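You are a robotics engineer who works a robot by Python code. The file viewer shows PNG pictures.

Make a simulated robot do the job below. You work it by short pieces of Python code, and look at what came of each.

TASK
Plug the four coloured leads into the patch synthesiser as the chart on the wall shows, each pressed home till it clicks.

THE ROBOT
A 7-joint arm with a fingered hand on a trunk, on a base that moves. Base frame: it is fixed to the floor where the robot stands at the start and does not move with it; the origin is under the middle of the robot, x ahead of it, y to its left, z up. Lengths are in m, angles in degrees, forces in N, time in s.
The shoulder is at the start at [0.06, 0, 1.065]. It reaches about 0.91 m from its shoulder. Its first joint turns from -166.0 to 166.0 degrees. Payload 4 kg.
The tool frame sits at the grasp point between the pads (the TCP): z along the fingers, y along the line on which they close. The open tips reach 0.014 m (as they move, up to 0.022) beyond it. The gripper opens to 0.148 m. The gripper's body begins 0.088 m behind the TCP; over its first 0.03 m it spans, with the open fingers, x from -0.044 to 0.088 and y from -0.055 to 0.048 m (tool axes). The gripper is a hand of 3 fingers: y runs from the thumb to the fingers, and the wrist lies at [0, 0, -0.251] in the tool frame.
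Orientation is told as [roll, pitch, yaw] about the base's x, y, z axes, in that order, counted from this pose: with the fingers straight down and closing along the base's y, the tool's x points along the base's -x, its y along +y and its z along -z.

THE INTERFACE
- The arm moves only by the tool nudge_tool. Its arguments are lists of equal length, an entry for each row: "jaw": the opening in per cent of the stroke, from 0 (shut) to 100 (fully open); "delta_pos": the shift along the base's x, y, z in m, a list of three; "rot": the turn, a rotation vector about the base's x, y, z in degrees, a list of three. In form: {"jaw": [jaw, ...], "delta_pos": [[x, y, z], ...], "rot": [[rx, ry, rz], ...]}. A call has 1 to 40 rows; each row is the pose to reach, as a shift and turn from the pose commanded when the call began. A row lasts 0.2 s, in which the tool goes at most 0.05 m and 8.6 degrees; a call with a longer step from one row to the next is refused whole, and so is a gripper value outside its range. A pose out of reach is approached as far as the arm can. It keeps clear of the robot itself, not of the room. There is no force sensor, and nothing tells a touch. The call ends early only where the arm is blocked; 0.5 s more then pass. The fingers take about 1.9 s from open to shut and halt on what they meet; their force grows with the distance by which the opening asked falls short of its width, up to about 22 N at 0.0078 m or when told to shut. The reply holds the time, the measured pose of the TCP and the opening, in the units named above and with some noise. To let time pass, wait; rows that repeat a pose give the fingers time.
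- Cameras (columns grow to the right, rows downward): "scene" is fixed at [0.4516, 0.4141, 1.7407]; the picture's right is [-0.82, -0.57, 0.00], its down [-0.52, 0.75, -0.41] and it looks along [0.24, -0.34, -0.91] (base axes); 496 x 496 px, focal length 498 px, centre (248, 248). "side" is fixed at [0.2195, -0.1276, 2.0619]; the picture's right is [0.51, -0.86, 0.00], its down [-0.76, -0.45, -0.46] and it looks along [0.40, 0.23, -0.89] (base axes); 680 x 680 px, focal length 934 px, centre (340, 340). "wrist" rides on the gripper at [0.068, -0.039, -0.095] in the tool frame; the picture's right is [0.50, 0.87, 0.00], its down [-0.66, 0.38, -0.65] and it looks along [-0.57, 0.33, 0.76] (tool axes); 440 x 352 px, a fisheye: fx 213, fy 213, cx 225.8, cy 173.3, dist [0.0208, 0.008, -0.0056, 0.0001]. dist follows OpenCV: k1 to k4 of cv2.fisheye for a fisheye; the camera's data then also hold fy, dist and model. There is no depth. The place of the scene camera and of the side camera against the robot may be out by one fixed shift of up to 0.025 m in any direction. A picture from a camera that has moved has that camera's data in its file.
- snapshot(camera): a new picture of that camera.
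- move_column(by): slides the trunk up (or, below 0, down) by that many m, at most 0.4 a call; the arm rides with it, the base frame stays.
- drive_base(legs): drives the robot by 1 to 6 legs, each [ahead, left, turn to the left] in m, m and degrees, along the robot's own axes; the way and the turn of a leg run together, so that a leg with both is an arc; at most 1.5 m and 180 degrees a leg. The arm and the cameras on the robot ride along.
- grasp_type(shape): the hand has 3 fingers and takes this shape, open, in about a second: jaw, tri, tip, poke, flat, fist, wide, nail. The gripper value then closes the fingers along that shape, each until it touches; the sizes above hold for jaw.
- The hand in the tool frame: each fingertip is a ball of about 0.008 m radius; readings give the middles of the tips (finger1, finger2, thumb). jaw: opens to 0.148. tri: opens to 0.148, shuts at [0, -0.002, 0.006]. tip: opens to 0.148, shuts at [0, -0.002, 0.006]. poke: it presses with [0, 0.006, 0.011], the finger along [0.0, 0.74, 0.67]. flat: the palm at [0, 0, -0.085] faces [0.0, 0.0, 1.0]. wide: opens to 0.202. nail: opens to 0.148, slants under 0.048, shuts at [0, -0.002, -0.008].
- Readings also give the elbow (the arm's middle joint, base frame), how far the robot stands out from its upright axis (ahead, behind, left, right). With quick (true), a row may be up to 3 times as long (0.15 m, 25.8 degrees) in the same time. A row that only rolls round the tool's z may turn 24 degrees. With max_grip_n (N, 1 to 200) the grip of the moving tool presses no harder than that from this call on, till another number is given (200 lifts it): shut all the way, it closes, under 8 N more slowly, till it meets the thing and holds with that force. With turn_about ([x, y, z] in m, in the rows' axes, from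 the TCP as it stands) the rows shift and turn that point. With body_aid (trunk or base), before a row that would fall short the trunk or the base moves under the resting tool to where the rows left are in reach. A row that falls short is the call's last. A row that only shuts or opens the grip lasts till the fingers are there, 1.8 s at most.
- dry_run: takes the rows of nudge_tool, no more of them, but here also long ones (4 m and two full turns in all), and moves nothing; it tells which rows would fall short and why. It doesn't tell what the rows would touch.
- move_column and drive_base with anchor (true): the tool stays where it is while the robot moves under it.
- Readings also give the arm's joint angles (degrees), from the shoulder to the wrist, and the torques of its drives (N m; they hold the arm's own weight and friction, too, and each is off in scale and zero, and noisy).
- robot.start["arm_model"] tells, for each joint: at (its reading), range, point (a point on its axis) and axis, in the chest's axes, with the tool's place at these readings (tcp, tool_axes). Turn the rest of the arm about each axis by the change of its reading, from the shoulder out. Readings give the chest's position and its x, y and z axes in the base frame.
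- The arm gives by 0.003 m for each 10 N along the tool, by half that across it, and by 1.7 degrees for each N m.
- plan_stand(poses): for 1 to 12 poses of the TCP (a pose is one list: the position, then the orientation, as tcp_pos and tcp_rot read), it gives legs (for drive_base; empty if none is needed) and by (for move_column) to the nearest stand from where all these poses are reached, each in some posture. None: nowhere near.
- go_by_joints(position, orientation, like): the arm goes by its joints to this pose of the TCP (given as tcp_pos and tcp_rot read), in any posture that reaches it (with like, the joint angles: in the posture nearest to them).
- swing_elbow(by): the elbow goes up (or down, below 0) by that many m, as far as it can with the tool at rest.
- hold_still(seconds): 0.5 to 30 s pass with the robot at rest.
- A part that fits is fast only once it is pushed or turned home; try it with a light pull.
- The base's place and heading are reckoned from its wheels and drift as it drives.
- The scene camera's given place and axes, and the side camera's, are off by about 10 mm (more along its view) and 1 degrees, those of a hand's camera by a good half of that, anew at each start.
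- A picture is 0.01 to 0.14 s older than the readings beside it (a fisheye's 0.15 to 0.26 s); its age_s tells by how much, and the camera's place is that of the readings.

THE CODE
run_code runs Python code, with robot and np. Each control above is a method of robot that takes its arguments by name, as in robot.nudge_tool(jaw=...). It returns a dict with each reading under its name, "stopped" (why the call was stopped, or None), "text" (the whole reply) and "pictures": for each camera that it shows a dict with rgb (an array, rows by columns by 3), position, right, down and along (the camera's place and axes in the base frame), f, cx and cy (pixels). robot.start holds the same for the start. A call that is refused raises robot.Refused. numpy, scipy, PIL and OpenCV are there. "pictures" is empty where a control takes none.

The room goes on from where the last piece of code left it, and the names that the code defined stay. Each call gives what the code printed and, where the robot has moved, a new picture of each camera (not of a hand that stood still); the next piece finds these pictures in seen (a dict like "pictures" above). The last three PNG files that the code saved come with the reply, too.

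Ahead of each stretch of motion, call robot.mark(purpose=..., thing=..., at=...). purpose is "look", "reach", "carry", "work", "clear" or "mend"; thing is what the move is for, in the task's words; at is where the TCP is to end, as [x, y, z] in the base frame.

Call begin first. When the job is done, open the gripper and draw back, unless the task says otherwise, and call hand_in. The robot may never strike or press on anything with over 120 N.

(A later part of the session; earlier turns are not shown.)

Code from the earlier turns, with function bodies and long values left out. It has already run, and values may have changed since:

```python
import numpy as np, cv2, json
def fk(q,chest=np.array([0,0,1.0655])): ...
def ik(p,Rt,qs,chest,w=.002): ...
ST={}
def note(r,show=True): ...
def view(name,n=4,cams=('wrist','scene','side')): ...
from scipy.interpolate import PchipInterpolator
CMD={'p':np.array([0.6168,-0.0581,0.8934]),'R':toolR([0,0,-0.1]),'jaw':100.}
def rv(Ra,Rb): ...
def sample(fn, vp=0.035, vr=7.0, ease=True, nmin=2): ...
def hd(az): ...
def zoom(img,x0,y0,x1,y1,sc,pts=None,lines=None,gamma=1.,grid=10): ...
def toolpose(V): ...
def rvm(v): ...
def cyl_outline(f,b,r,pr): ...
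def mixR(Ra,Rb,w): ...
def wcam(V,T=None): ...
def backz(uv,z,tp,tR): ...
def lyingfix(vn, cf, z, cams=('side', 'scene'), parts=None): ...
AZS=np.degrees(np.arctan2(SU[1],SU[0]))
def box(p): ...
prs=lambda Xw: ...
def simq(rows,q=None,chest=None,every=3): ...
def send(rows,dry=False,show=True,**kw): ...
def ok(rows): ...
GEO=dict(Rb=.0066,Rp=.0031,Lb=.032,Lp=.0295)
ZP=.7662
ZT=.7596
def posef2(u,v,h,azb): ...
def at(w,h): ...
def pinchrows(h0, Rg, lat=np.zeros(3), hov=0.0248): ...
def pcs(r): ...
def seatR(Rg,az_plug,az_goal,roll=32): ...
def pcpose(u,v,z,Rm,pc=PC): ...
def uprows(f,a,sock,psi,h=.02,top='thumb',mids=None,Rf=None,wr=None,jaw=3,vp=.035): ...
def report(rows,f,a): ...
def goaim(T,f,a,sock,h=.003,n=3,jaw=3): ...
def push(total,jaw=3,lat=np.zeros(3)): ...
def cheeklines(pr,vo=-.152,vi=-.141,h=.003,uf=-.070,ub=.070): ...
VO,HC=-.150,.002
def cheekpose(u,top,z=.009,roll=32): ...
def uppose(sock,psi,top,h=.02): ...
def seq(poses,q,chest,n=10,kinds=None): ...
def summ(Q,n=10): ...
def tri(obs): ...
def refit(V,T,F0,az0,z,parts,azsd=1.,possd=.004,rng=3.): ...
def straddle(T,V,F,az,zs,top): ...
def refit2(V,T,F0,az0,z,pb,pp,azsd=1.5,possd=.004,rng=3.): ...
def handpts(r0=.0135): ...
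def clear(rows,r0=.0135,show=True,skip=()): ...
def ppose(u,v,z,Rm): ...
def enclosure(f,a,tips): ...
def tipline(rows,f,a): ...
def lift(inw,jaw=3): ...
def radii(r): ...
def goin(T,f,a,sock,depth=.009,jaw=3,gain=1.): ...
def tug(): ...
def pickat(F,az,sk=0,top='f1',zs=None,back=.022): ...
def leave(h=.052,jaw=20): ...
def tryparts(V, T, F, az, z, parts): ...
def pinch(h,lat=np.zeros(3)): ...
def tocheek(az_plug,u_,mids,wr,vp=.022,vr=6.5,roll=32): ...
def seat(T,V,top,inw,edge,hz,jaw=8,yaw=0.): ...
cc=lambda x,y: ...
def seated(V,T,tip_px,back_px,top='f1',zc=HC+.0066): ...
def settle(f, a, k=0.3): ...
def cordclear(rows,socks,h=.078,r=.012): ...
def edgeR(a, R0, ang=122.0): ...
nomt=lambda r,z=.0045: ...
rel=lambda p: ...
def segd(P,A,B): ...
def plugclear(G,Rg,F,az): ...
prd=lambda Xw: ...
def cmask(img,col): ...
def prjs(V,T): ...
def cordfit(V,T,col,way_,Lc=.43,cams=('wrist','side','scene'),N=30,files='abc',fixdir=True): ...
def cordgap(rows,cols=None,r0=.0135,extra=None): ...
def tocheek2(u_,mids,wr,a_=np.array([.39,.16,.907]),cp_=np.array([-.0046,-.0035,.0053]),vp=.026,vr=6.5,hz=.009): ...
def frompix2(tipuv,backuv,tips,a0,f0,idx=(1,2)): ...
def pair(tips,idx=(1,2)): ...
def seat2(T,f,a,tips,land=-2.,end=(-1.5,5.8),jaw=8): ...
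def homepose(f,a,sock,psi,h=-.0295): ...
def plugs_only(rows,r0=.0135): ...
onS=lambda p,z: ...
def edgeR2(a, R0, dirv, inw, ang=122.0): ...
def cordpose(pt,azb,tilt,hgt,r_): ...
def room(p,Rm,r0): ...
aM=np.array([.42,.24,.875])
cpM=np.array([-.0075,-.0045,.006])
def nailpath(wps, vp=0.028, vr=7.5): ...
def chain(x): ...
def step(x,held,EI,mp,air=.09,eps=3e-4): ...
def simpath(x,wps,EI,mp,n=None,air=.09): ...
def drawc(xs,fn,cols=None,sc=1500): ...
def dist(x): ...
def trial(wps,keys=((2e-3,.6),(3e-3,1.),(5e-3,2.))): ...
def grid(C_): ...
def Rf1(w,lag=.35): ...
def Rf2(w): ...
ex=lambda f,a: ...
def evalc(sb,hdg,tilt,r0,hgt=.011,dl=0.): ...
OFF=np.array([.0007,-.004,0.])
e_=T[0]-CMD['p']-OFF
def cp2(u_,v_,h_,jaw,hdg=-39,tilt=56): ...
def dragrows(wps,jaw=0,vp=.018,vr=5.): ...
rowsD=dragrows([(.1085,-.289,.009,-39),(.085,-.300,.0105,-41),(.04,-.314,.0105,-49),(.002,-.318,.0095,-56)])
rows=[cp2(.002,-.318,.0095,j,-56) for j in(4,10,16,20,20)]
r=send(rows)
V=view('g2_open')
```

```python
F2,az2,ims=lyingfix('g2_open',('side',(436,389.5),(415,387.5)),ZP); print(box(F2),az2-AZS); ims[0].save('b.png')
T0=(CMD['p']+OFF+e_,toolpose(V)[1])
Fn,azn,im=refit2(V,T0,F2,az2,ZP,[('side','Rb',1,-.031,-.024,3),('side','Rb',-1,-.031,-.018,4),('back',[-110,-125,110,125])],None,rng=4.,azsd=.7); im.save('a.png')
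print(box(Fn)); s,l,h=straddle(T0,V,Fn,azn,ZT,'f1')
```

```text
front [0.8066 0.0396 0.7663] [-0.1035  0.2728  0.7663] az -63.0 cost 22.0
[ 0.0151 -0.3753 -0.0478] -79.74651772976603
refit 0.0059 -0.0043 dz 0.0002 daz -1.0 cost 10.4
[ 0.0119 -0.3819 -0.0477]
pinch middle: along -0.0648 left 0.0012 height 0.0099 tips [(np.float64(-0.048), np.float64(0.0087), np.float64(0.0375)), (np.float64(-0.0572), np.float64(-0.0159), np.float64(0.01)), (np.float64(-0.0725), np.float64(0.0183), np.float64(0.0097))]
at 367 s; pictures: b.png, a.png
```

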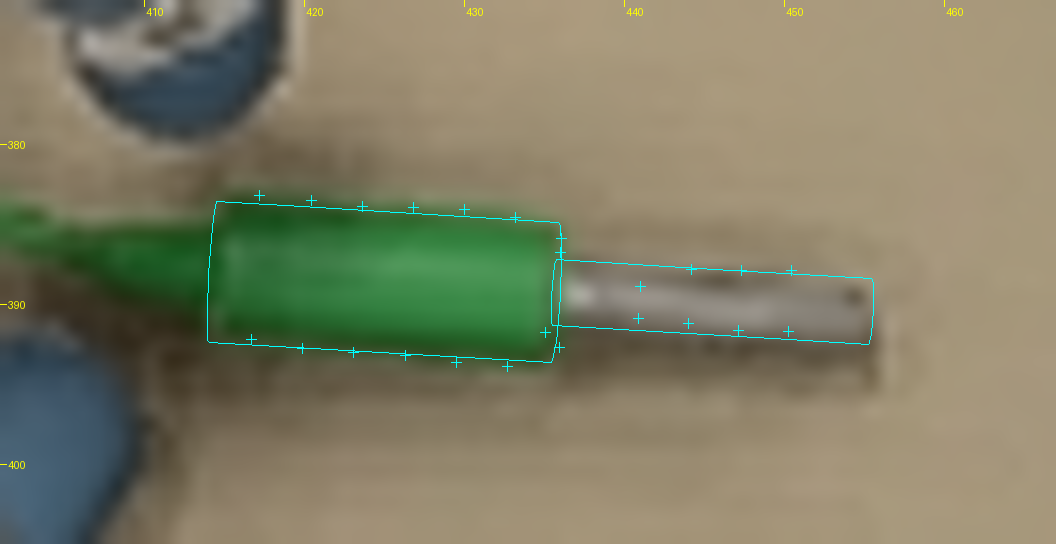

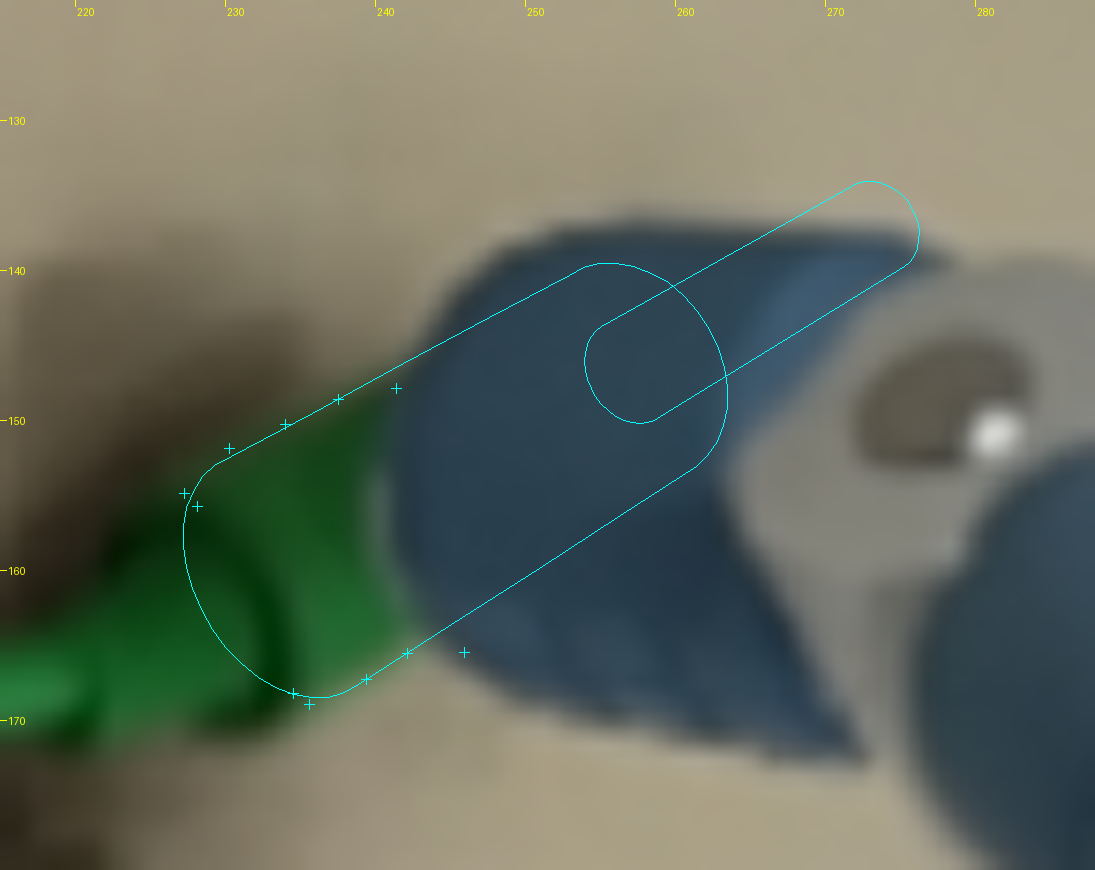

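```python
Bw=backz((227.8,163.3),ZP,*T0); Fn=Bw+.032*hd(az2); azn=az2; print(box(Fn),(box(Fn)-box(F2))*1000)
s,l,h=straddle(T0,V,Fn,azn,ZT,'f1')
G,Rg=pickat(Fn,azn,7); pe=G-OFF-e_+[0,0,.003]
print(room(G,Rg,.0229),plugclear(G,Rg,Fn,azn),plugs_only([(pe+e_,Rg,20)],.0229)); cordgap([(pe+e_,Rg,20)],r0=.0229)
# middle of the two lower tips, along the way
mid_=lambda Rm:Rm@(np.array([-.866,-.5,0])*.0229/2+[0,0,.006])
R0=CMD['R']; m0=CMD['p']+mid_(R0); m1=pe+mid_(Rg)
def at(x):
    wr=min(1,x/.75); Rm=mixR(R0,Rg,wr); wl=min(1,x/.5); d=m1-m0; lat=(d@hd(azn+90))*hd(azn+90)
    return (m0+(d-lat)*x**1.3+lat*wl-mid_(Rm),Rm,20)
rowsF=sample(at,vp=.014,vr=5.); print(len(rowsF))
for p,Rm,_ in rowsF:
    tw=[p+OFF+e_+Rm@np.array(t) for t in V['r']['fingertips']]; print([(round((t-Fn)@hd(azn)*1e3),round((t-Fn)@hd(azn+90)*1e3,1),round((t[2]-ZT)*1e3)) for t in tw[1:]])
qF,_=simq(rowsF); print(ok(rowsF))
Rs=edgeR(aM/np.linalg.norm(aM),Rg)[0]; pcS=pcpose(-.045,VO-.0025,HC+.014,Rs,cpM); ch=np.array(ST['r']['chest position'])
for cz in(.66,.69,ch[2]):
    c=ch.copy(); c[2]=cz; q1_,_=ik(pe,Rg,qF,c); Q,w=seq([(pe,Rg),(pcS,Rs)],q1_,c,n=14); print(cz,summ(Q),round(w,2),Q[0].round(0),Q[-1].round(0))
```

```text
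[ 0.0118 -0.375  -0.0479] [-3.2929  0.236  -0.085 ]
pinch middle: along -0.0580 left 0.0012 height 0.0099 tips [(np.float64(-0.0411), np.float64(0.0084), np.float64(0.0375)), (np.float64(-0.0507), np.float64(-0.0161), np.float64(0.01)), (np.float64(-0.0654), np.float64(0.0184), np.float64(0.0097))]
wall cam 46 synth wrist 57 [(np.str_('th0'), np.float64(5.0)), (np.str_('th0'), np.float64(7.9)), (np.str_('th0'), np.float64(13.7))] {'TIN': 99, 'SLOW': 99, 'EOUT': 73, 'FIN': 99, 'EIN': 95, 'TOUT': 99, 'LEFT': 65}
1:b/wrist 23
7
[(-50, np.float64(-16.3), 10), (-64, np.float64(18.5), 10)]
[(-48, np.float64(-16.8), 10), (-60, np.float64(18.7), 10)]
[(-44, np.float64(-17.4), 11), (-53, np.float64(18.8), 10)]
[(-39, np.float64(-17.9), 11), (-46, np.float64(18.9), 11)]
[(-33, np.float64(-18.1), 12), (-38, np.float64(19.1), 11)]
[(-25, np.float64(-18.1), 12), (-30, np.float64(19.1), 12)]
[(-21, np.float64(-18.1), 12), (-26, np.float64(19.1), 12)]
1 [-80.  30. -82. 112. -25.  25. 130.] 0.0
4 [-71.  35. -77. 104. -20.  35. 132.] 0.0
7 [-66.  37. -75.  99. -18.  39. 132.] 0.0
every row is in reach
True
0.66 margin 0 maxstep 23 min|j6| 23 0.0 [-66.  32. -76.  91. -18.  48. 126.] [-127.   26. -147.  125.   83.   57.    7.]
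0.69 margin 0 maxstep 29 min|j6| 17 0.0 [-66.  34. -76.  95. -18.  44. 129.] [-130.   25. -147.  130.   87.   53.    0.]
0.729 margin 0 maxstep 47 min|j6| 10 0.01 [-66.  37. -75.  99. -18.  39. 132.] [-133.   21. -147.  135.   93.   49.   -9.]
at 367 s; pictures: scene, wrist, side
```

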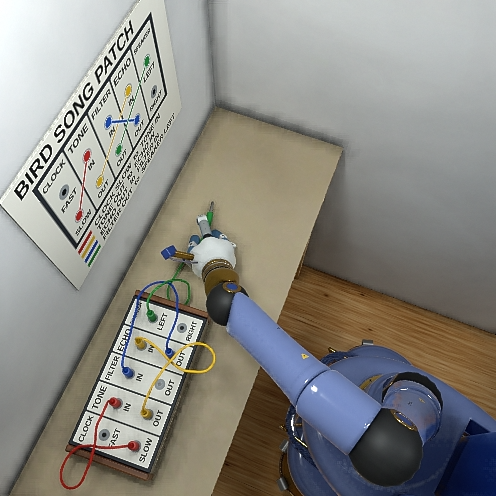

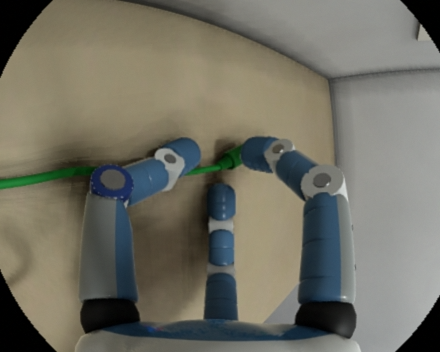

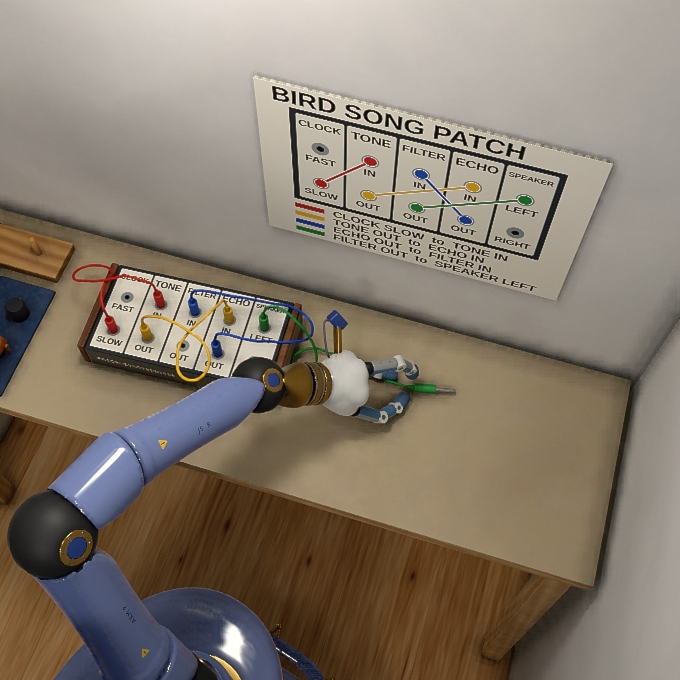

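```python
keep=dict(CMD); CMD.update(p=pe-[0,0,.008],R=Rg)
OFF0=OFF.copy(); OFF=OFF0+e_*.5
rowsC=tocheek2(-.045,[lambda b:b+[-.012,0,.03],[-.035,-.30,.018],[-.05,-.215,.028]],[.12,.45,.85],a_=aM,cp_=cpM,vr=7.8,hz=.0075,vp=.034)
print(len(rowsC)); clear(rowsC); cordgap(rowsC); CMD.update(keep); OFF=OFF0
def runq(rows,q,c):
    Q=[q]
    for p,Rm,_ in rows: q,e=ik(p,Rm,q,c); Q.append(q)
    return np.array(Q)
for cz in(.66,.69,.729):
    c=ch.copy(); c[2]=cz; q_,_=ik(pe,Rg,qF,c); qb=q_.copy()
    for q3 in(-110,-95,-75,-55,-40,-25,-10,5):
        q_=qb.copy()
        for t in np.linspace(qb[2],q3,12):
            qs=q_.copy(); qs[2]=t; q_,e=ik(pe,Rg,qs,c)
        for _ in range(6):
            qs=q_.copy(); qs[2]=q3; q_,e=ik(pe,Rg,qs,c)
        Q=runq(rowsC,q_,c); print(cz,q3,'elbow z',fk(q_,c)[2][3][2].round(3),summ(Q),Q[0].round(0),Q[-1].round(0))
```

```text
14
1:table/f21 5 | 2:table/f21 22 | 3:table/f21 35 | 4:table/f21 46 | 5:table/f21 54 | 6:table/f21 58 | 7:table/f21 60 | 8:table/f21 61 | 9:table/f21 62 | 10:synth/th1 51 | 11:synth/th1 35 | 12:synth/th0 28 | 13:synth/f20 18 | 14:synth/f20 10
1:b/wrist 22 | 2:y/wrist 56 | 3:g/th2 75 | 4:g/th2 74 | 5:g/th2 74 | 6:g/th1 77 | 7:g/th1 76 | 8:b/th1 76 | 9:b/th1 68 | 10:b/th1 58 | 11:b/th0 45 | 12:b/th0 30 | 13:b/f10 25 | 14:b/f10 24
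0.66 -110 elbow z 0.851 margin 0 maxstep 10 min|j6| 37 [ -66.   57. -103.   91.   30.   51.   92.] [-127.   26. -146.  125.   83.   56.    7.]
0.66 -95 elbow z 0.899 margin 0 maxstep 19 min|j6| 32 [-68.  45. -92.  91.   8.  47. 108.] [-127.   26. -146.  125.   83.   56.    7.]
0.66 -75 elbow z 0.944 margin 0 maxstep 22 min|j6| 30 [-66.  31. -75.  91. -20.  48. 127.] [-127.   26. -146.  125.   83.   56.    7.]
0.66 -55 elbow z 0.966 margin 22 maxstep 10 min|j6| 25 [-56.  21. -55.  91. -38.  54. 140.] [-80. -45. -48. 125. -51.  25. 117.]
0.66 -40 elbow z 0.973 margin 22 maxstep 8 min|j6| 22 [-45.  17. -40.  91. -46.  57. 145.] [-75. -42. -47. 125. -41.  22. 108.]
0.66 -25 elbow z 0.976 margin 22 maxstep 7 min|j6| 19 [-34.  15. -25.  91. -51.  60. 148.] [-70. -39. -46. 125. -28.  19.  97.]
0.66 -10 elbow z 0.977 margin 22 maxstep 9 min|j6| 18 [-22.  14. -10.  91. -56.  63. 150.] [-66. -36. -45. 125. -15.  18.  85.]
0.66 5 elbow z 0.978 margin 20 maxstep 11 min|j6| 17 [ -9.  14.   5.  91. -59.  66. 152.] [-61. -33. -43. 125.  -1.  17.  72.]
0.69 -110 elbow z 0.869 margin 0 maxstep 12 min|j6| 31 [ -67.   59. -101.   95.   32.   47.   92.] [-129.   24. -146.  129.   87.   53.    0.]
0.69 -95 elbow z 0.919 margin 0 maxstep 23 min|j6| 26 [-69.  47. -91.  95.   9.  43. 108.] [-129.   24. -146.  129.   87.   53.    0.]
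0.69 -75 elbow z 0.967 margin 0 maxstep 26 min|j6| 25 [-66.  33. -75.  95. -19.  44. 130.] [-129.   24. -146.  129.   87.   53.    0.]
0.69 -55 elbow z 0.993 margin 18 maxstep 10 min|j6| 21 [-56.  23. -55.  95. -39.  50. 144.] [-79. -45. -51. 129. -57.  21. 122.]
0.69 -40 elbow z 1.0 margin 18 maxstep 8 min|j6| 17 [-45.  19. -40.  95. -47.  54. 149.] [-75. -42. -50. 129. -46.  17. 112.]
0.69 -25 elbow z 1.004 margin 18 maxstep 7 min|j6| 14 [-34.  16. -25.  95. -53.  57. 152.] [-71. -39. -49. 129. -35.  14. 102.]
0.69 -10 elbow z 1.005 margin 17 maxstep 9 min|j6| 13 [-22.  15. -10.  95. -58.  60. 155.] [-68. -37. -48. 129. -23.  13.  91.]
0.69 5 elbow z 1.005 margin 15 maxstep 11 min|j6| 12 [ -9.  15.   5.  95. -61.  63. 157.] [-65. -35. -47. 129. -10.  12.  79.]
0.729 -110 elbow z 0.891 margin 0 maxstep 15 min|j6| 23 [-68.  62. -99.  99.  36.  43.  92.] [-132.   21. -146.  135.   93.   49.   -9.]
0.729 -95 elbow z 0.943 margin 0 maxstep 30 min|j6| 18 [-69.  51. -89.  99.  13.  38. 109.] [-132.   21. -146.  135.   93.   49.   -9.]
0.729 -75 elbow z 0.993 margin 0 maxstep 35 min|j6| 18 [-66.  37. -75.  99. -17.  39. 132.] [-132.   21. -146.  135.   93.   49.   -9.]
0.729 -55 elbow z 1.024 margin 12 maxstep 11 min|j6| 12 [-56.  26. -55.  99. -40.  45. 149.] [-77. -42. -55. 135. -67.  12. 130.]
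0.729 -40 elbow z 1.033 margin 12 maxstep 8 min|j6| 9 [-45.  21. -40.  99. -50.  50. 155.] [-74. -39. -54. 135. -55.   9. 120.]
0.729 -25 elbow z 1.038 margin 12 maxstep 7 min|j6| 7 [-34.  19. -25.  99. -56.  53. 159.] [-72. -38. -54. 135. -45.   7. 110.]
0.729 -10 elbow z 1.04 margin 11 maxstep 10 min|j6| 6 [-22.  17. -10.  99. -61.  57. 161.] [-70. -36. -53. 135. -34.   6. 100.]
0.729 5 elbow z 1.04 margin 9 maxstep 13 min|j6| 6 [ -9.  17.   5.  99. -65.  60. 163.] [-69. -36. -53. 135. -23.   6.  89.]
at 367 s; pictures: none, as the robot has not moved
```

```python
pe=G-OFF-e_+[0,0,.009]; m1=pe+mid_(Rg)
def at(x):
    wr=min(1,x/.75); Rm=mixR(R0,Rg,wr); wl=min(1,x/.5); d=m1-m0; lat=(d@hd(azn+90))*hd(azn+90); up=np.array([0,0,d[2]])
    return (m0+(d-lat-up)*x**1.3+lat*wl+up*x**2.5-mid_(Rm),Rm,20)
rowsF=sample(at,vp=.014,vr=5.)
r=send(rowsF)
r=note(robot.swing_elbow(by=.055),False); print(r['joint angles'],(np.array(r['tcp_pos'])-CMD['p'])*1000)
r=note(robot.move_column(by=-.055,anchor=True),False); print(r['joint angles'],(np.array(r['tcp_pos'])-CMD['p'])*1000,r['chest position'],r['stopped'])
V=view('g2_hov2'); T=(CMD['p']+OFF+e_,toolpose(V)[1]); pr=wcam(V,T)
zoom(V['wrist']['f32'],140,90,300,250,6,lines=[cyl_outline(Fn,Fn-.032*hd(azn),GEO['Rb'],pr),cyl_outline(Fn+.0295*hd(azn),Fn,.0032,pr)]).save('a.png'); zoom(V['side']['f32'],240,280,470,450,5,grid=20).save('b.png')
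```

```text
t 369.2 err mm [-2.5 -1.9  0.6] deg [-0.   0.1 -0.1] w 0.0288 tips [[20.2, 12.0, 5.7], [-18.6, 10.1, 5.7], [0.1, -22.4, 6.1]] 
  q [-66.7, 35.8, -75.6, 99.4, -17.6, 39.4, 131.2] tau [0.14, -10.85, -5.3, -5.11, -0.6, -0.37, 0.07]
[-40.3, 18.6, -33.2, 99.5, -52.8, 51.9, 155.9] [-2.4174 -1.9944  0.8433]
[-38.2, 15.6, -30.6, 92.8, -50.2, 58.2, 148.0] [-2.0174 -1.6944  0.9433] [0.1953, 0.1332, 0.6752] None
at 372 s; pictures: scene, wrist, side, a.png, b.png
```

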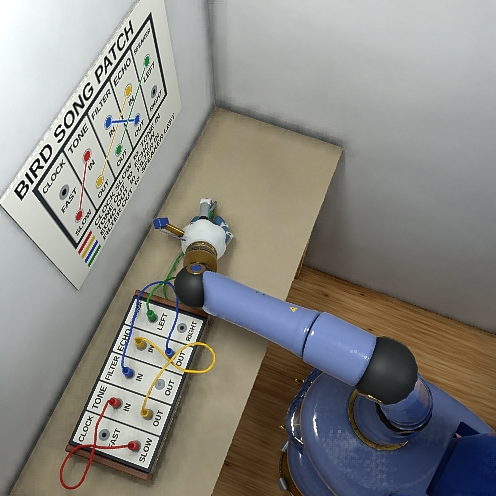

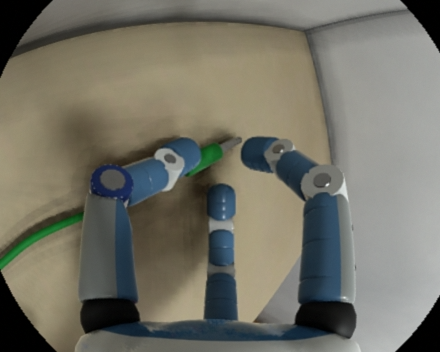

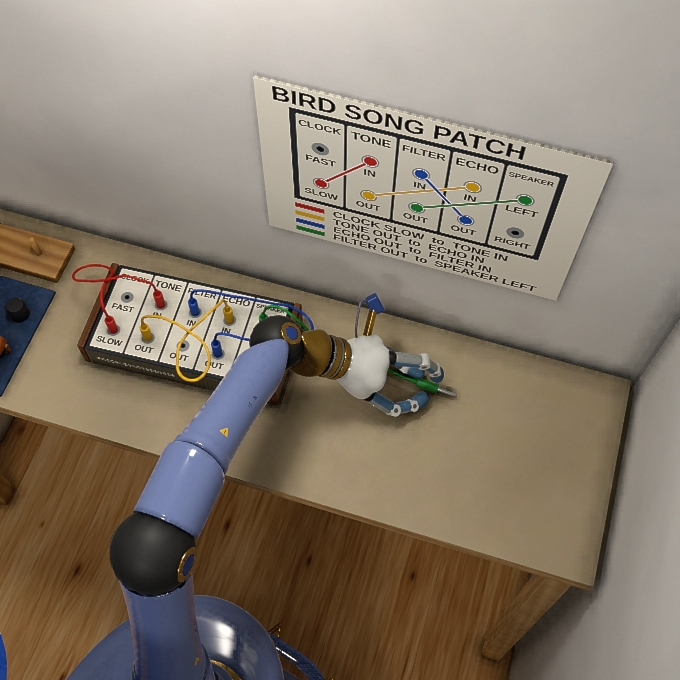

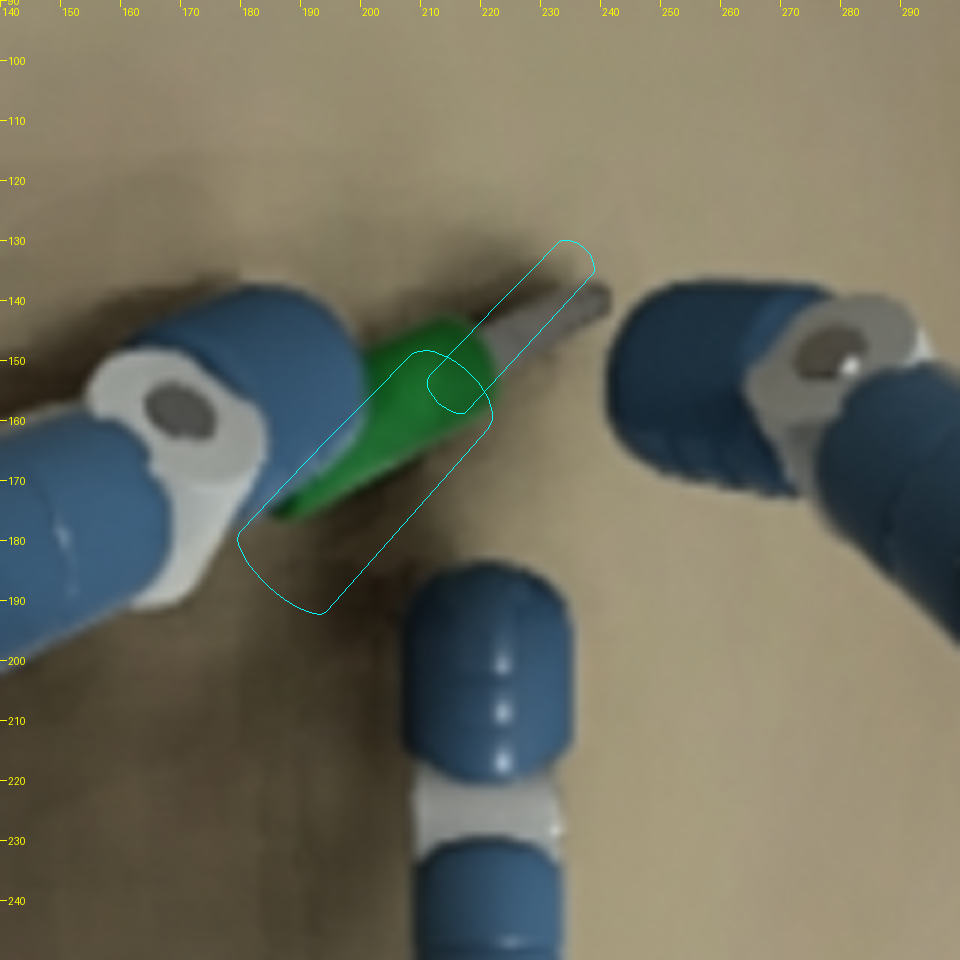

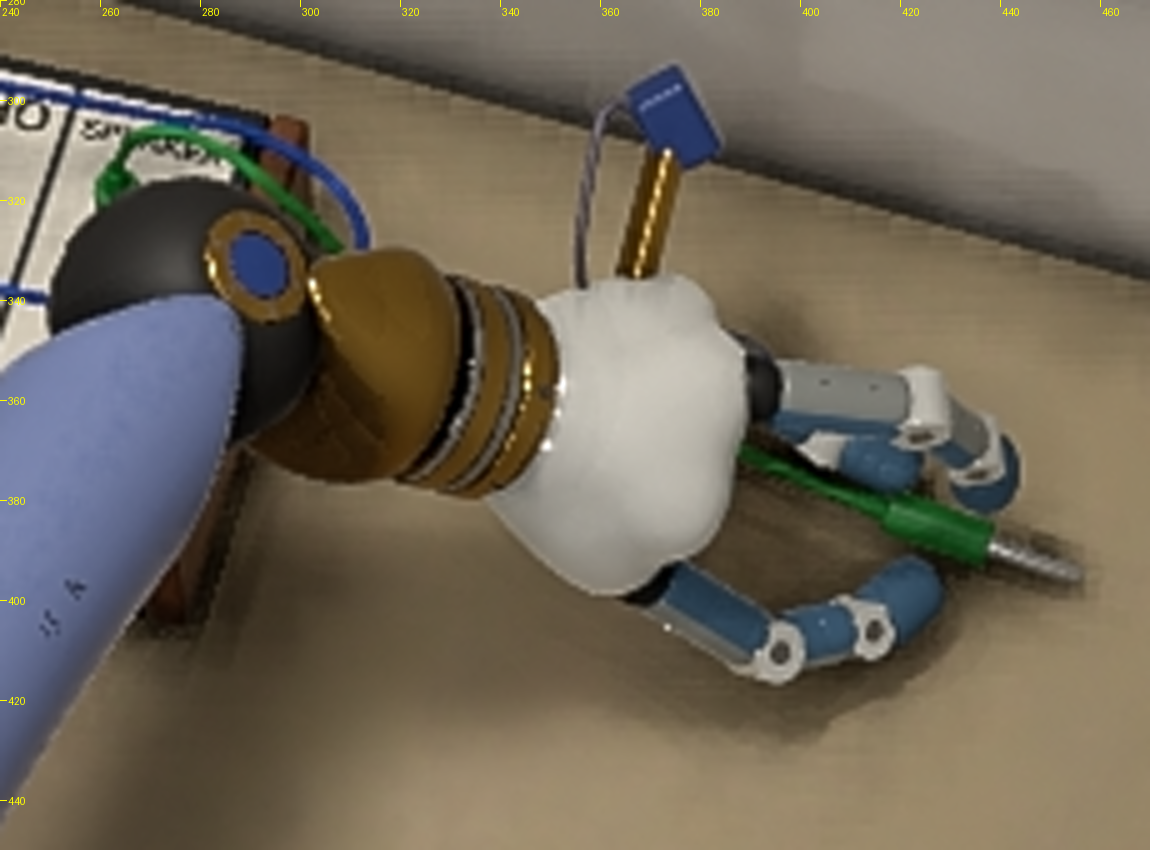

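```python
F2,az2,ims=lyingfix('g2_hov2',('side',(438,388.5),(417.5,382.5)),ZP,cams=('side',)); print(box(F2),az2-AZS)
Fa=backz((215,151),ZP,*T); Ta=backz((239.5,139.5),ZP,*T); print(box(Fa),np.degrees(np.arctan2(*(Ta-Fa)[1::-1]))-AZS,np.linalg.norm(Ta-Fa))
Fn,azn,im=refit2(V,T,Fa,az2,ZP,[('side','Rb',1,-.031,-.003,8),('side','Rb',-1,-.008,-.003,2),('front',[-45,-30,-15,0,15,30,45,60])],[('tip',)],azsd=1.5); im.save('a.png')
print(box(Fn),azn-AZS); s,l,h=straddle(T,V,Fn,azn,ZT,'f1')
for sk in(7,12,16):
    G,Rg=pickat(Fn,azn,sk); print(sk,room(G,Rg,.0229),plugclear(G,Rg,Fn,azn),plugs_only([(G-OFF,Rg,20)],.0229)['LEFT'],end=' '); cordgap([(G-OFF,Rg,20)],r0=.0229)
```

```text
front [0.8087 0.0368 0.7662] [-0.1021  0.2695  0.7662] az -79.5 cost 9.8
[ 0.0162 -0.3786 -0.0479] -96.23160563534411
[ 0.0146 -0.3769 -0.0479] -97.97064613951571 0.029347138414971687
refit 0.0016 -0.0008 dz -0.0004 daz -0.2 cost 4.5
[ 0.0136 -0.3784 -0.0483] -96.4215615314667
pinch middle: along -0.0259 left -0.0085 height 0.0182 tips [(np.float64(-0.0074), np.float64(-0.0015), np.float64(0.0466)), (np.float64(-0.0185), np.float64(-0.0257), np.float64(0.0183)), (np.float64(-0.0333), np.float64(0.0087), np.float64(0.018))]
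7 wall cam 16 synth wrist 55 [(np.str_('th0'), np.float64(5.1)), (np.str_('th0'), np.float64(8.0)), (np.str_('th0'), np.float64(13.8))] 29 1:g/wrist -3
12 wall cam 22 synth wrist 55 [(np.str_('th0'), np.float64(4.5)), (np.str_('th0'), np.float64(7.2)), (np.str_('th0'), np.float64(12.2))] 34 1:g/wrist 7
16 wall cam 27 synth wrist 56 [(np.str_('th0'), np.float64(3.9)), (np.str_('th0'), np.float64(6.5)), (np.str_('th0'), np.float64(10.9))] 41 1:b/wrist 11
at 372 s; pictures: a.png
```

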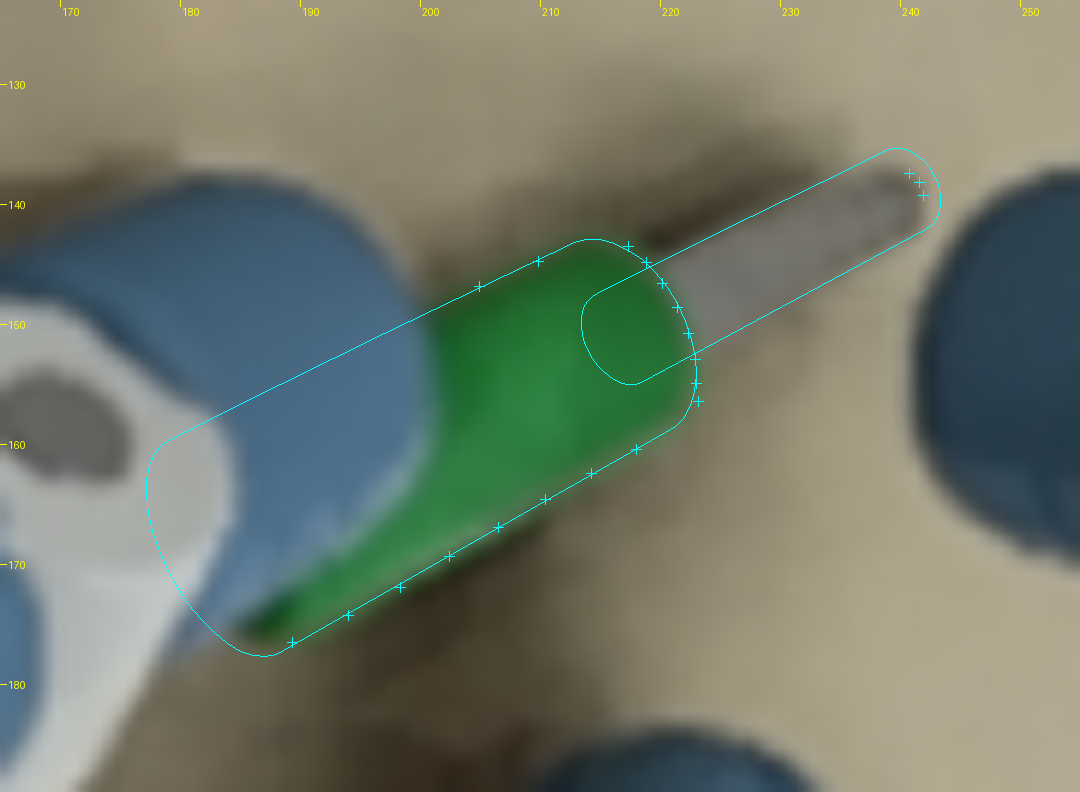

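```python
R0=CMD['R']; R1=rvm(np.radians([0,0,-7.]))@R0; m0=CMD['p']+mid_(R0); hl=hd(azn+90); ha=hd(azn)
def prow(dl,ds,hh,jaw,w=1.):
    Rm=mixR(R0,R1,w); return (m0+dl*hl+ds*ha+[0,0,hh-h]-mid_(Rm),Rm,jaw)
dl=-.0038-l; ds=-.0243-s
rows=[prow(.55*dl,.3*ds,.0168,20,.55),prow(dl,ds,.0135,20),prow(dl,ds,.0095,20),prow(dl,ds,.0058,20),prow(dl,ds,.0038,16),prow(dl-.0003,ds,.0023,12),prow(dl-.0005,ds,.0018,8),prow(dl-.0005,ds,.0018,8)]
for p,Rm,_ in rows[:4]:
    tw=[p+OFF+e_+Rm@np.array(t) for t in V['r']['fingertips']]; print([(round((t-Fn)@ha*1e3),round((t-Fn)@hl*1e3,1),round((t[2]-ZT)*1e3,1)) for t in tw[1:]])
print(rows[-1][0])
r=send(rows,max_grip_n=8); print(radii(r))
V=view('g2_pinch'); zoom(V['wrist']['f32'],170,115,280,220,8,gamma=.8).save('a.png'); zoom(V['side']['f32'],240,280,470,450,5,grid=20).save('b.png'); zoom(V['scene']['f32'],120,180,280,340,6,grid=10).save('c.png')
```

```text
[(-19, np.float64(-23.6), np.float64(16.9)), (-32, np.float64(11.8), np.float64(16.7))]
[(-19, np.float64(-21.8), np.float64(13.6)), (-29, np.float64(14.2), np.float64(13.4))]
[(-19, np.float64(-21.8), np.float64(9.6)), (-29, np.float64(14.2), np.float64(9.4))]
[(-19, np.float64(-21.8), np.float64(5.9)), (-29, np.float64(14.2), np.float64(5.7))]
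[0.8022 0.0628 0.7739]
t 374.5 err mm [-1.7  0.3  3. ] deg [ 0.2 -0.1  0.3] w 0.0187 tips [[6.3, 3.6, 1.0], [-10.4, 9.2, 5.4], [0.1, -13.9, 3.7]] 
  q [-37.5, 21.2, -31.0, 88.2, -47.4, 62.5, 151.5] tau [1.45, -10.67, -2.19, -3.57, -0.07, 0.38, 0.05]
[0.0073 0.0139 0.0139]
at 374 s; pictures: scene, wrist, side, a.png, b.png, c.png
```

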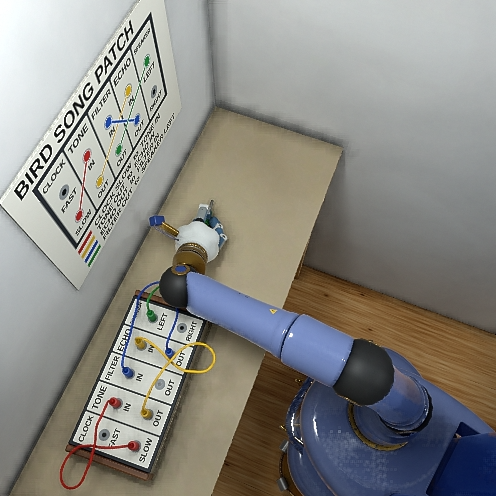

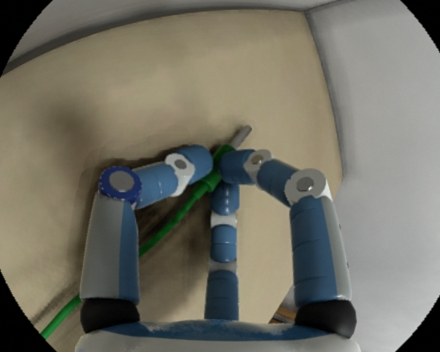

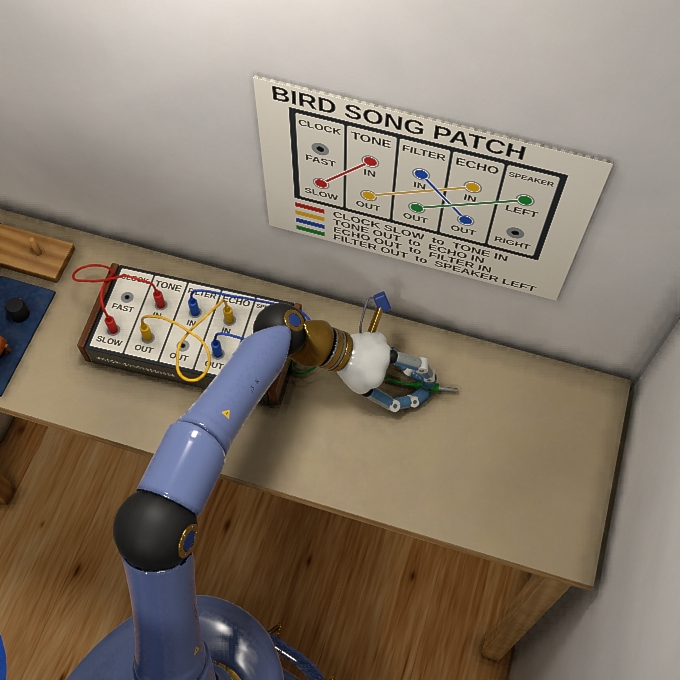

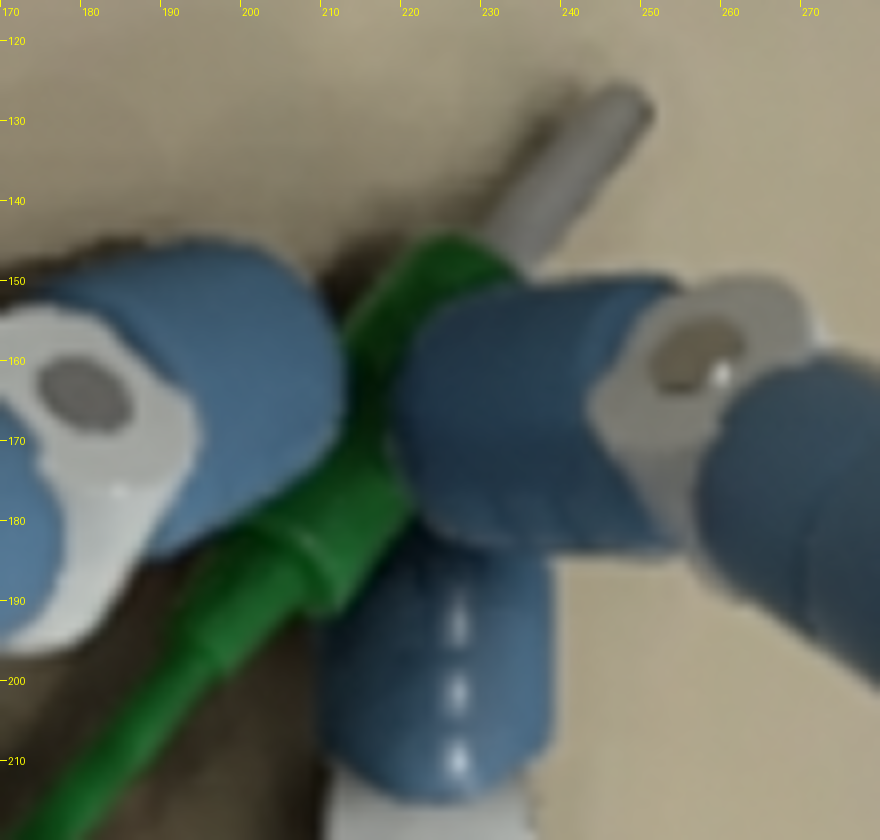

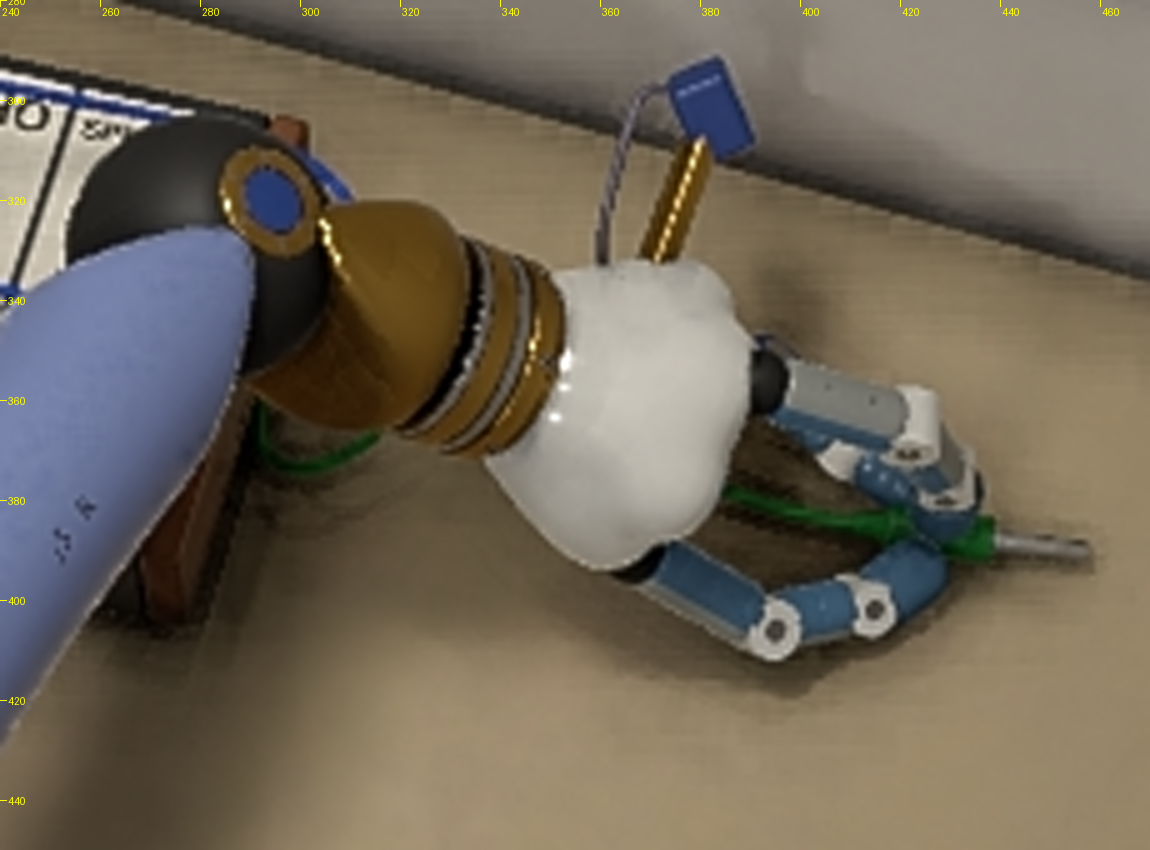

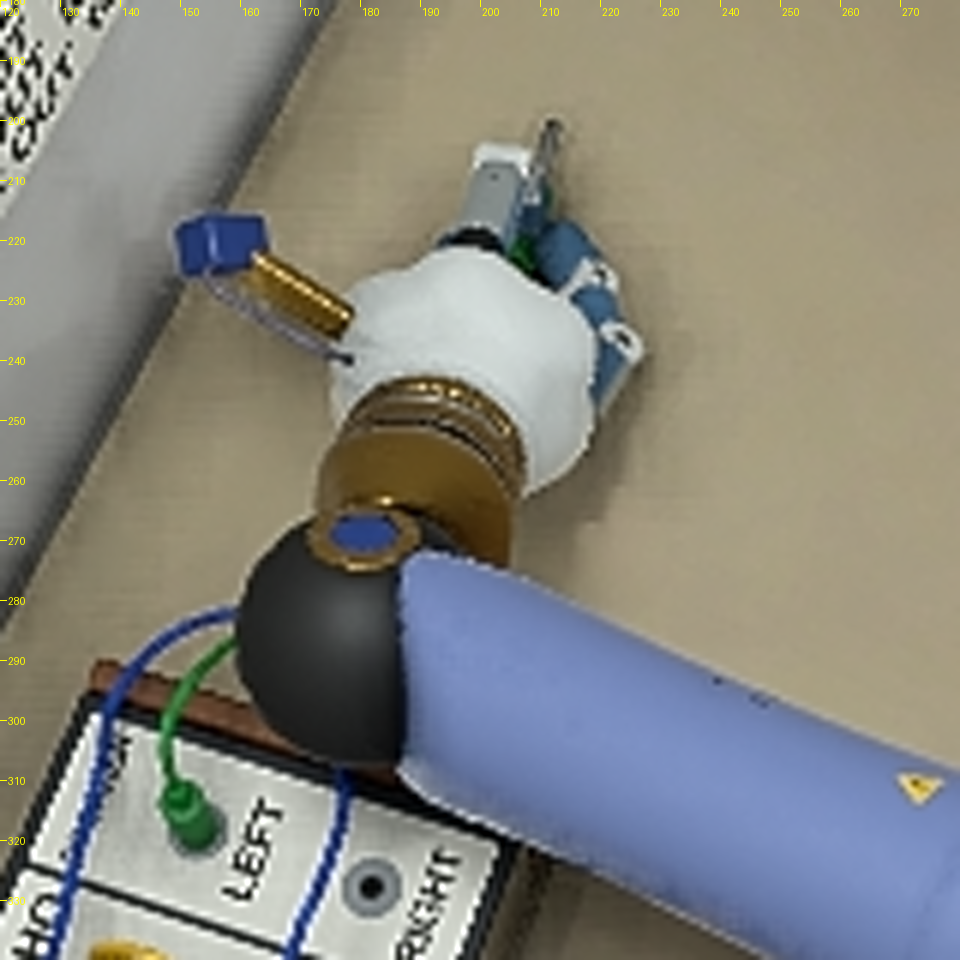

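```python
OFF=np.array([-.001,-.0048,0.])
rowsC=tocheek2(-.043,[lambda b:b+[-.014,0,.03],[-.045,-.30,.018],[-.06,-.215,.028]],[.14,.5,.87],a_=aM,cp_=np.array([-.0085,-.0046,.0065]),vr=7.9,hz=.0075,vp=.034)
print(len(rowsC),[round(np.linalg.norm(b[0]-a[0])*1000) for a,b in zip([(CMD['p'],)]+rowsC,rowsC)],[float(round(np.linalg.norm(rv(b[1],a[1])),1)) for a,b in zip([(0,CMD['R'])]+rowsC,rowsC)]); clear(rowsC); cordgap(rowsC); simq(rowsC,every=2); print(ok(rowsC))
```

```text
15 [7, 16, 17, 18, 22, 22, 19, 17, 18, 20, 22, 28, 27, 12, 9] [0.0, 6.1, 8.1, 7.0, 7.0, 7.0, 7.0, 7.4, 7.6, 7.3, 6.3, 4.9, 4.3, 3.3, 0.0]
1:table/f21 3 | 2:table/f21 16 | 3:table/f21 28 | 4:table/f21 38 | 5:table/f21 48 | 6:table/f21 55 | 7:table/f21 59 | 8:table/f21 61 | 9:table/f21 62 | 10:table/f21 62 | 11:synth/th1 51 | 12:synth/th1 36 | 13:synth/th0 29 | 14:synth/f20 19 | 15:synth/f20 11
1:b/wrist 11 | 2:b/wrist 37 | 3:y/wrist 66 | 4:g/th2 77 | 5:g/th2 77 | 6:g/th2 82 | 7:g/th1 86 | 8:g/th1 85 | 9:b/th1 83 | 10:b/th1 75 | 11:b/th1 66 | 12:b/th0 48 | 13:b/th0 28 | 14:b/f10 23 | 15:b/f10 22
1 [-37.  22. -31.  87. -47.  63. 151.] 0.0
3 [-37.   7. -30.  98. -50.  51. 145.] 0.0
5 [-39.  -7. -30. 108. -50.  43. 138.] 0.0
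7 [-43. -18. -32. 115. -46.  36. 128.] 0.0
9 [-52. -29. -39. 119. -41.  30. 116.] 0.0
11 [-62. -39. -43. 123. -39.  27. 108.] 0.0
13 [-71. -39. -47. 124. -37.  22. 106.] 0.0
15 [-73. -40. -48. 127. -38.  18. 105.] 0.0
every row is in reach
True
at 374 s; pictures: scene, wrist, side
```

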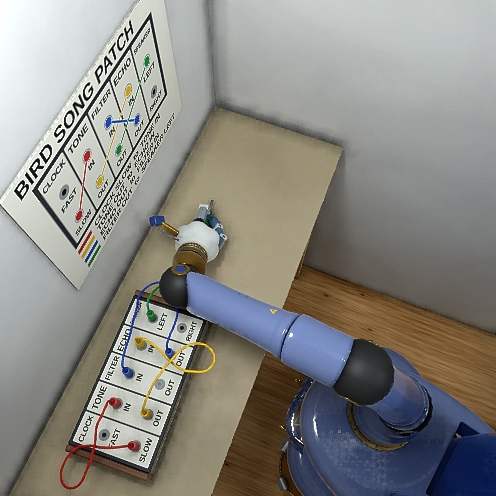

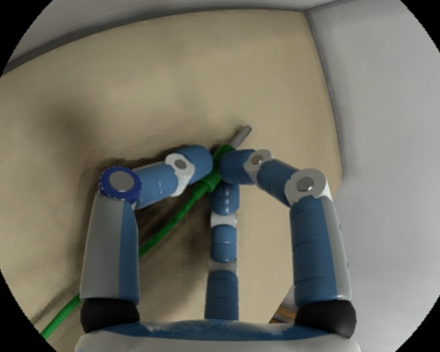

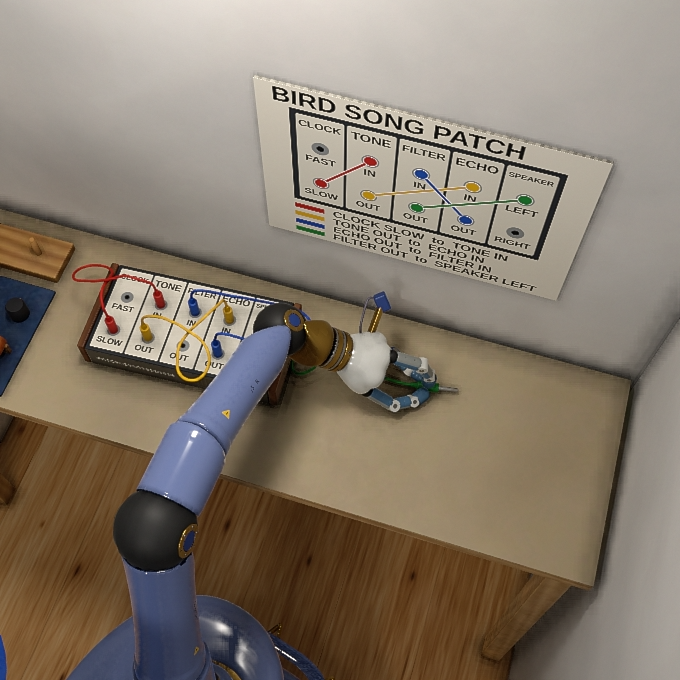

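```python
cpN=np.array([-.0085,-.0046,.0065]); R0=CMD['R']; Rs=rowsC[-1][1]; ang=np.linalg.norm(rv(Rs,R0)); b0=box(CMD['p']+OFF+R0@cpN); print(ang,b0)
Pw=np.array([b0+[0,0,.008],b0+[-.006,0,.024],b0+[-.016,.006,.042],[-.012,-.337,.004],[-.028,-.318,.015],[-.043,-.296,.022],[-.054,-.271,.026],[-.060,-.245,.028],[-.059,-.218,.028],[-.052,-.192,.028],[-.045,VO-.019,HC+.026],[-.043,VO-.007,HC+.0215],[-.043,VO-.0025,HC+.0141]])
wr=np.cumsum([3,7.4,7.8,7.8,7.8,7.8,7.8,7.8,7.5,6,4,1.5,0]); wr=wr/wr[-1]
rowsC=[(pcpose(*p,mixR(R0,Rs,w),cpN),mixR(R0,Rs,w),8) for p,w in zip(Pw,wr)]
print([round(np.linalg.norm(b[0]-a[0])*1000) for a,b in zip([(CMD['p'],)]+rowsC,rowsC)],[float(round(np.linalg.norm(rv(b[1],a[1])),1)) for a,b in zip([(0,CMD['R'])]+rowsC,rowsC)]); clear(rowsC); cordgap(rowsC)
if ok(rowsC):
    robot.mark(purpose='carry',thing='green lead',at=[float(v) for v in rowsC[-1][0]])
    r=send(rowsC)
    V=view('g2_cheek'); print(radii(r)); zoom(V['wrist']['f32'],140,90,300,250,6).save('a.png'); zoom(V['scene']['f32'],120,230,290,390,5,grid=20).save('b.png'); zoom(V['side']['f32'],180,280,360,480,5,grid=20).save('c.png')
```

```text
83.3667568373659 [ 0.0149 -0.356  -0.0519]
[8, 17, 21, 22, 27, 27, 27, 26, 26, 27, 24, 13, 9] [3.3, 8.1, 8.5, 8.5, 8.5, 8.5, 8.5, 8.5, 8.2, 6.6, 4.4, 1.6, 0.0]
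1:table/f21 4 | 2:table/f21 18 | 3:table/f21 35 | 4:table/f21 47 | 5:table/f21 57 | 6:table/f21 62 | 7:table/f21 64 | 8:table/f21 64 | 9:synth/th1 49 | 10:synth/th1 35 | 11:synth/th0 30 | 12:synth/f20 19 | 13:synth/f20 11
1:b/wrist 18 | 2:g/body 54 | 3:g/th2 73 | 4:g/th2 73 | 5:g/th2 79 | 6:g/th1 85 | 7:b/th2 85 | 8:b/th1 76 | 9:b/th1 63 | 10:b/th0 47 | 11:b/th0 31 | 12:b/f10 23 | 13:b/f10 22
every row is in reach
t 377.5 err mm [-1.1 -1.2  0.5] deg [-0.3  0.  -0.4] w 0.0156 tips [[10.6, 6.9, 3.5], [-12.5, 7.4, 6.2], [0.5, -15.0, 5.5]] 
  q [-69.6, -38.6, -46.6, 126.7, -29.8, 17.4, 98.1] tau [-0.19, 2.78, 3.43, -6.04, -0.01, -0.82, 0.04]
[0.0126 0.0145 0.015 ]
at 378 s; pictures: scene, wrist, side, a.png, b.png, c.png
```

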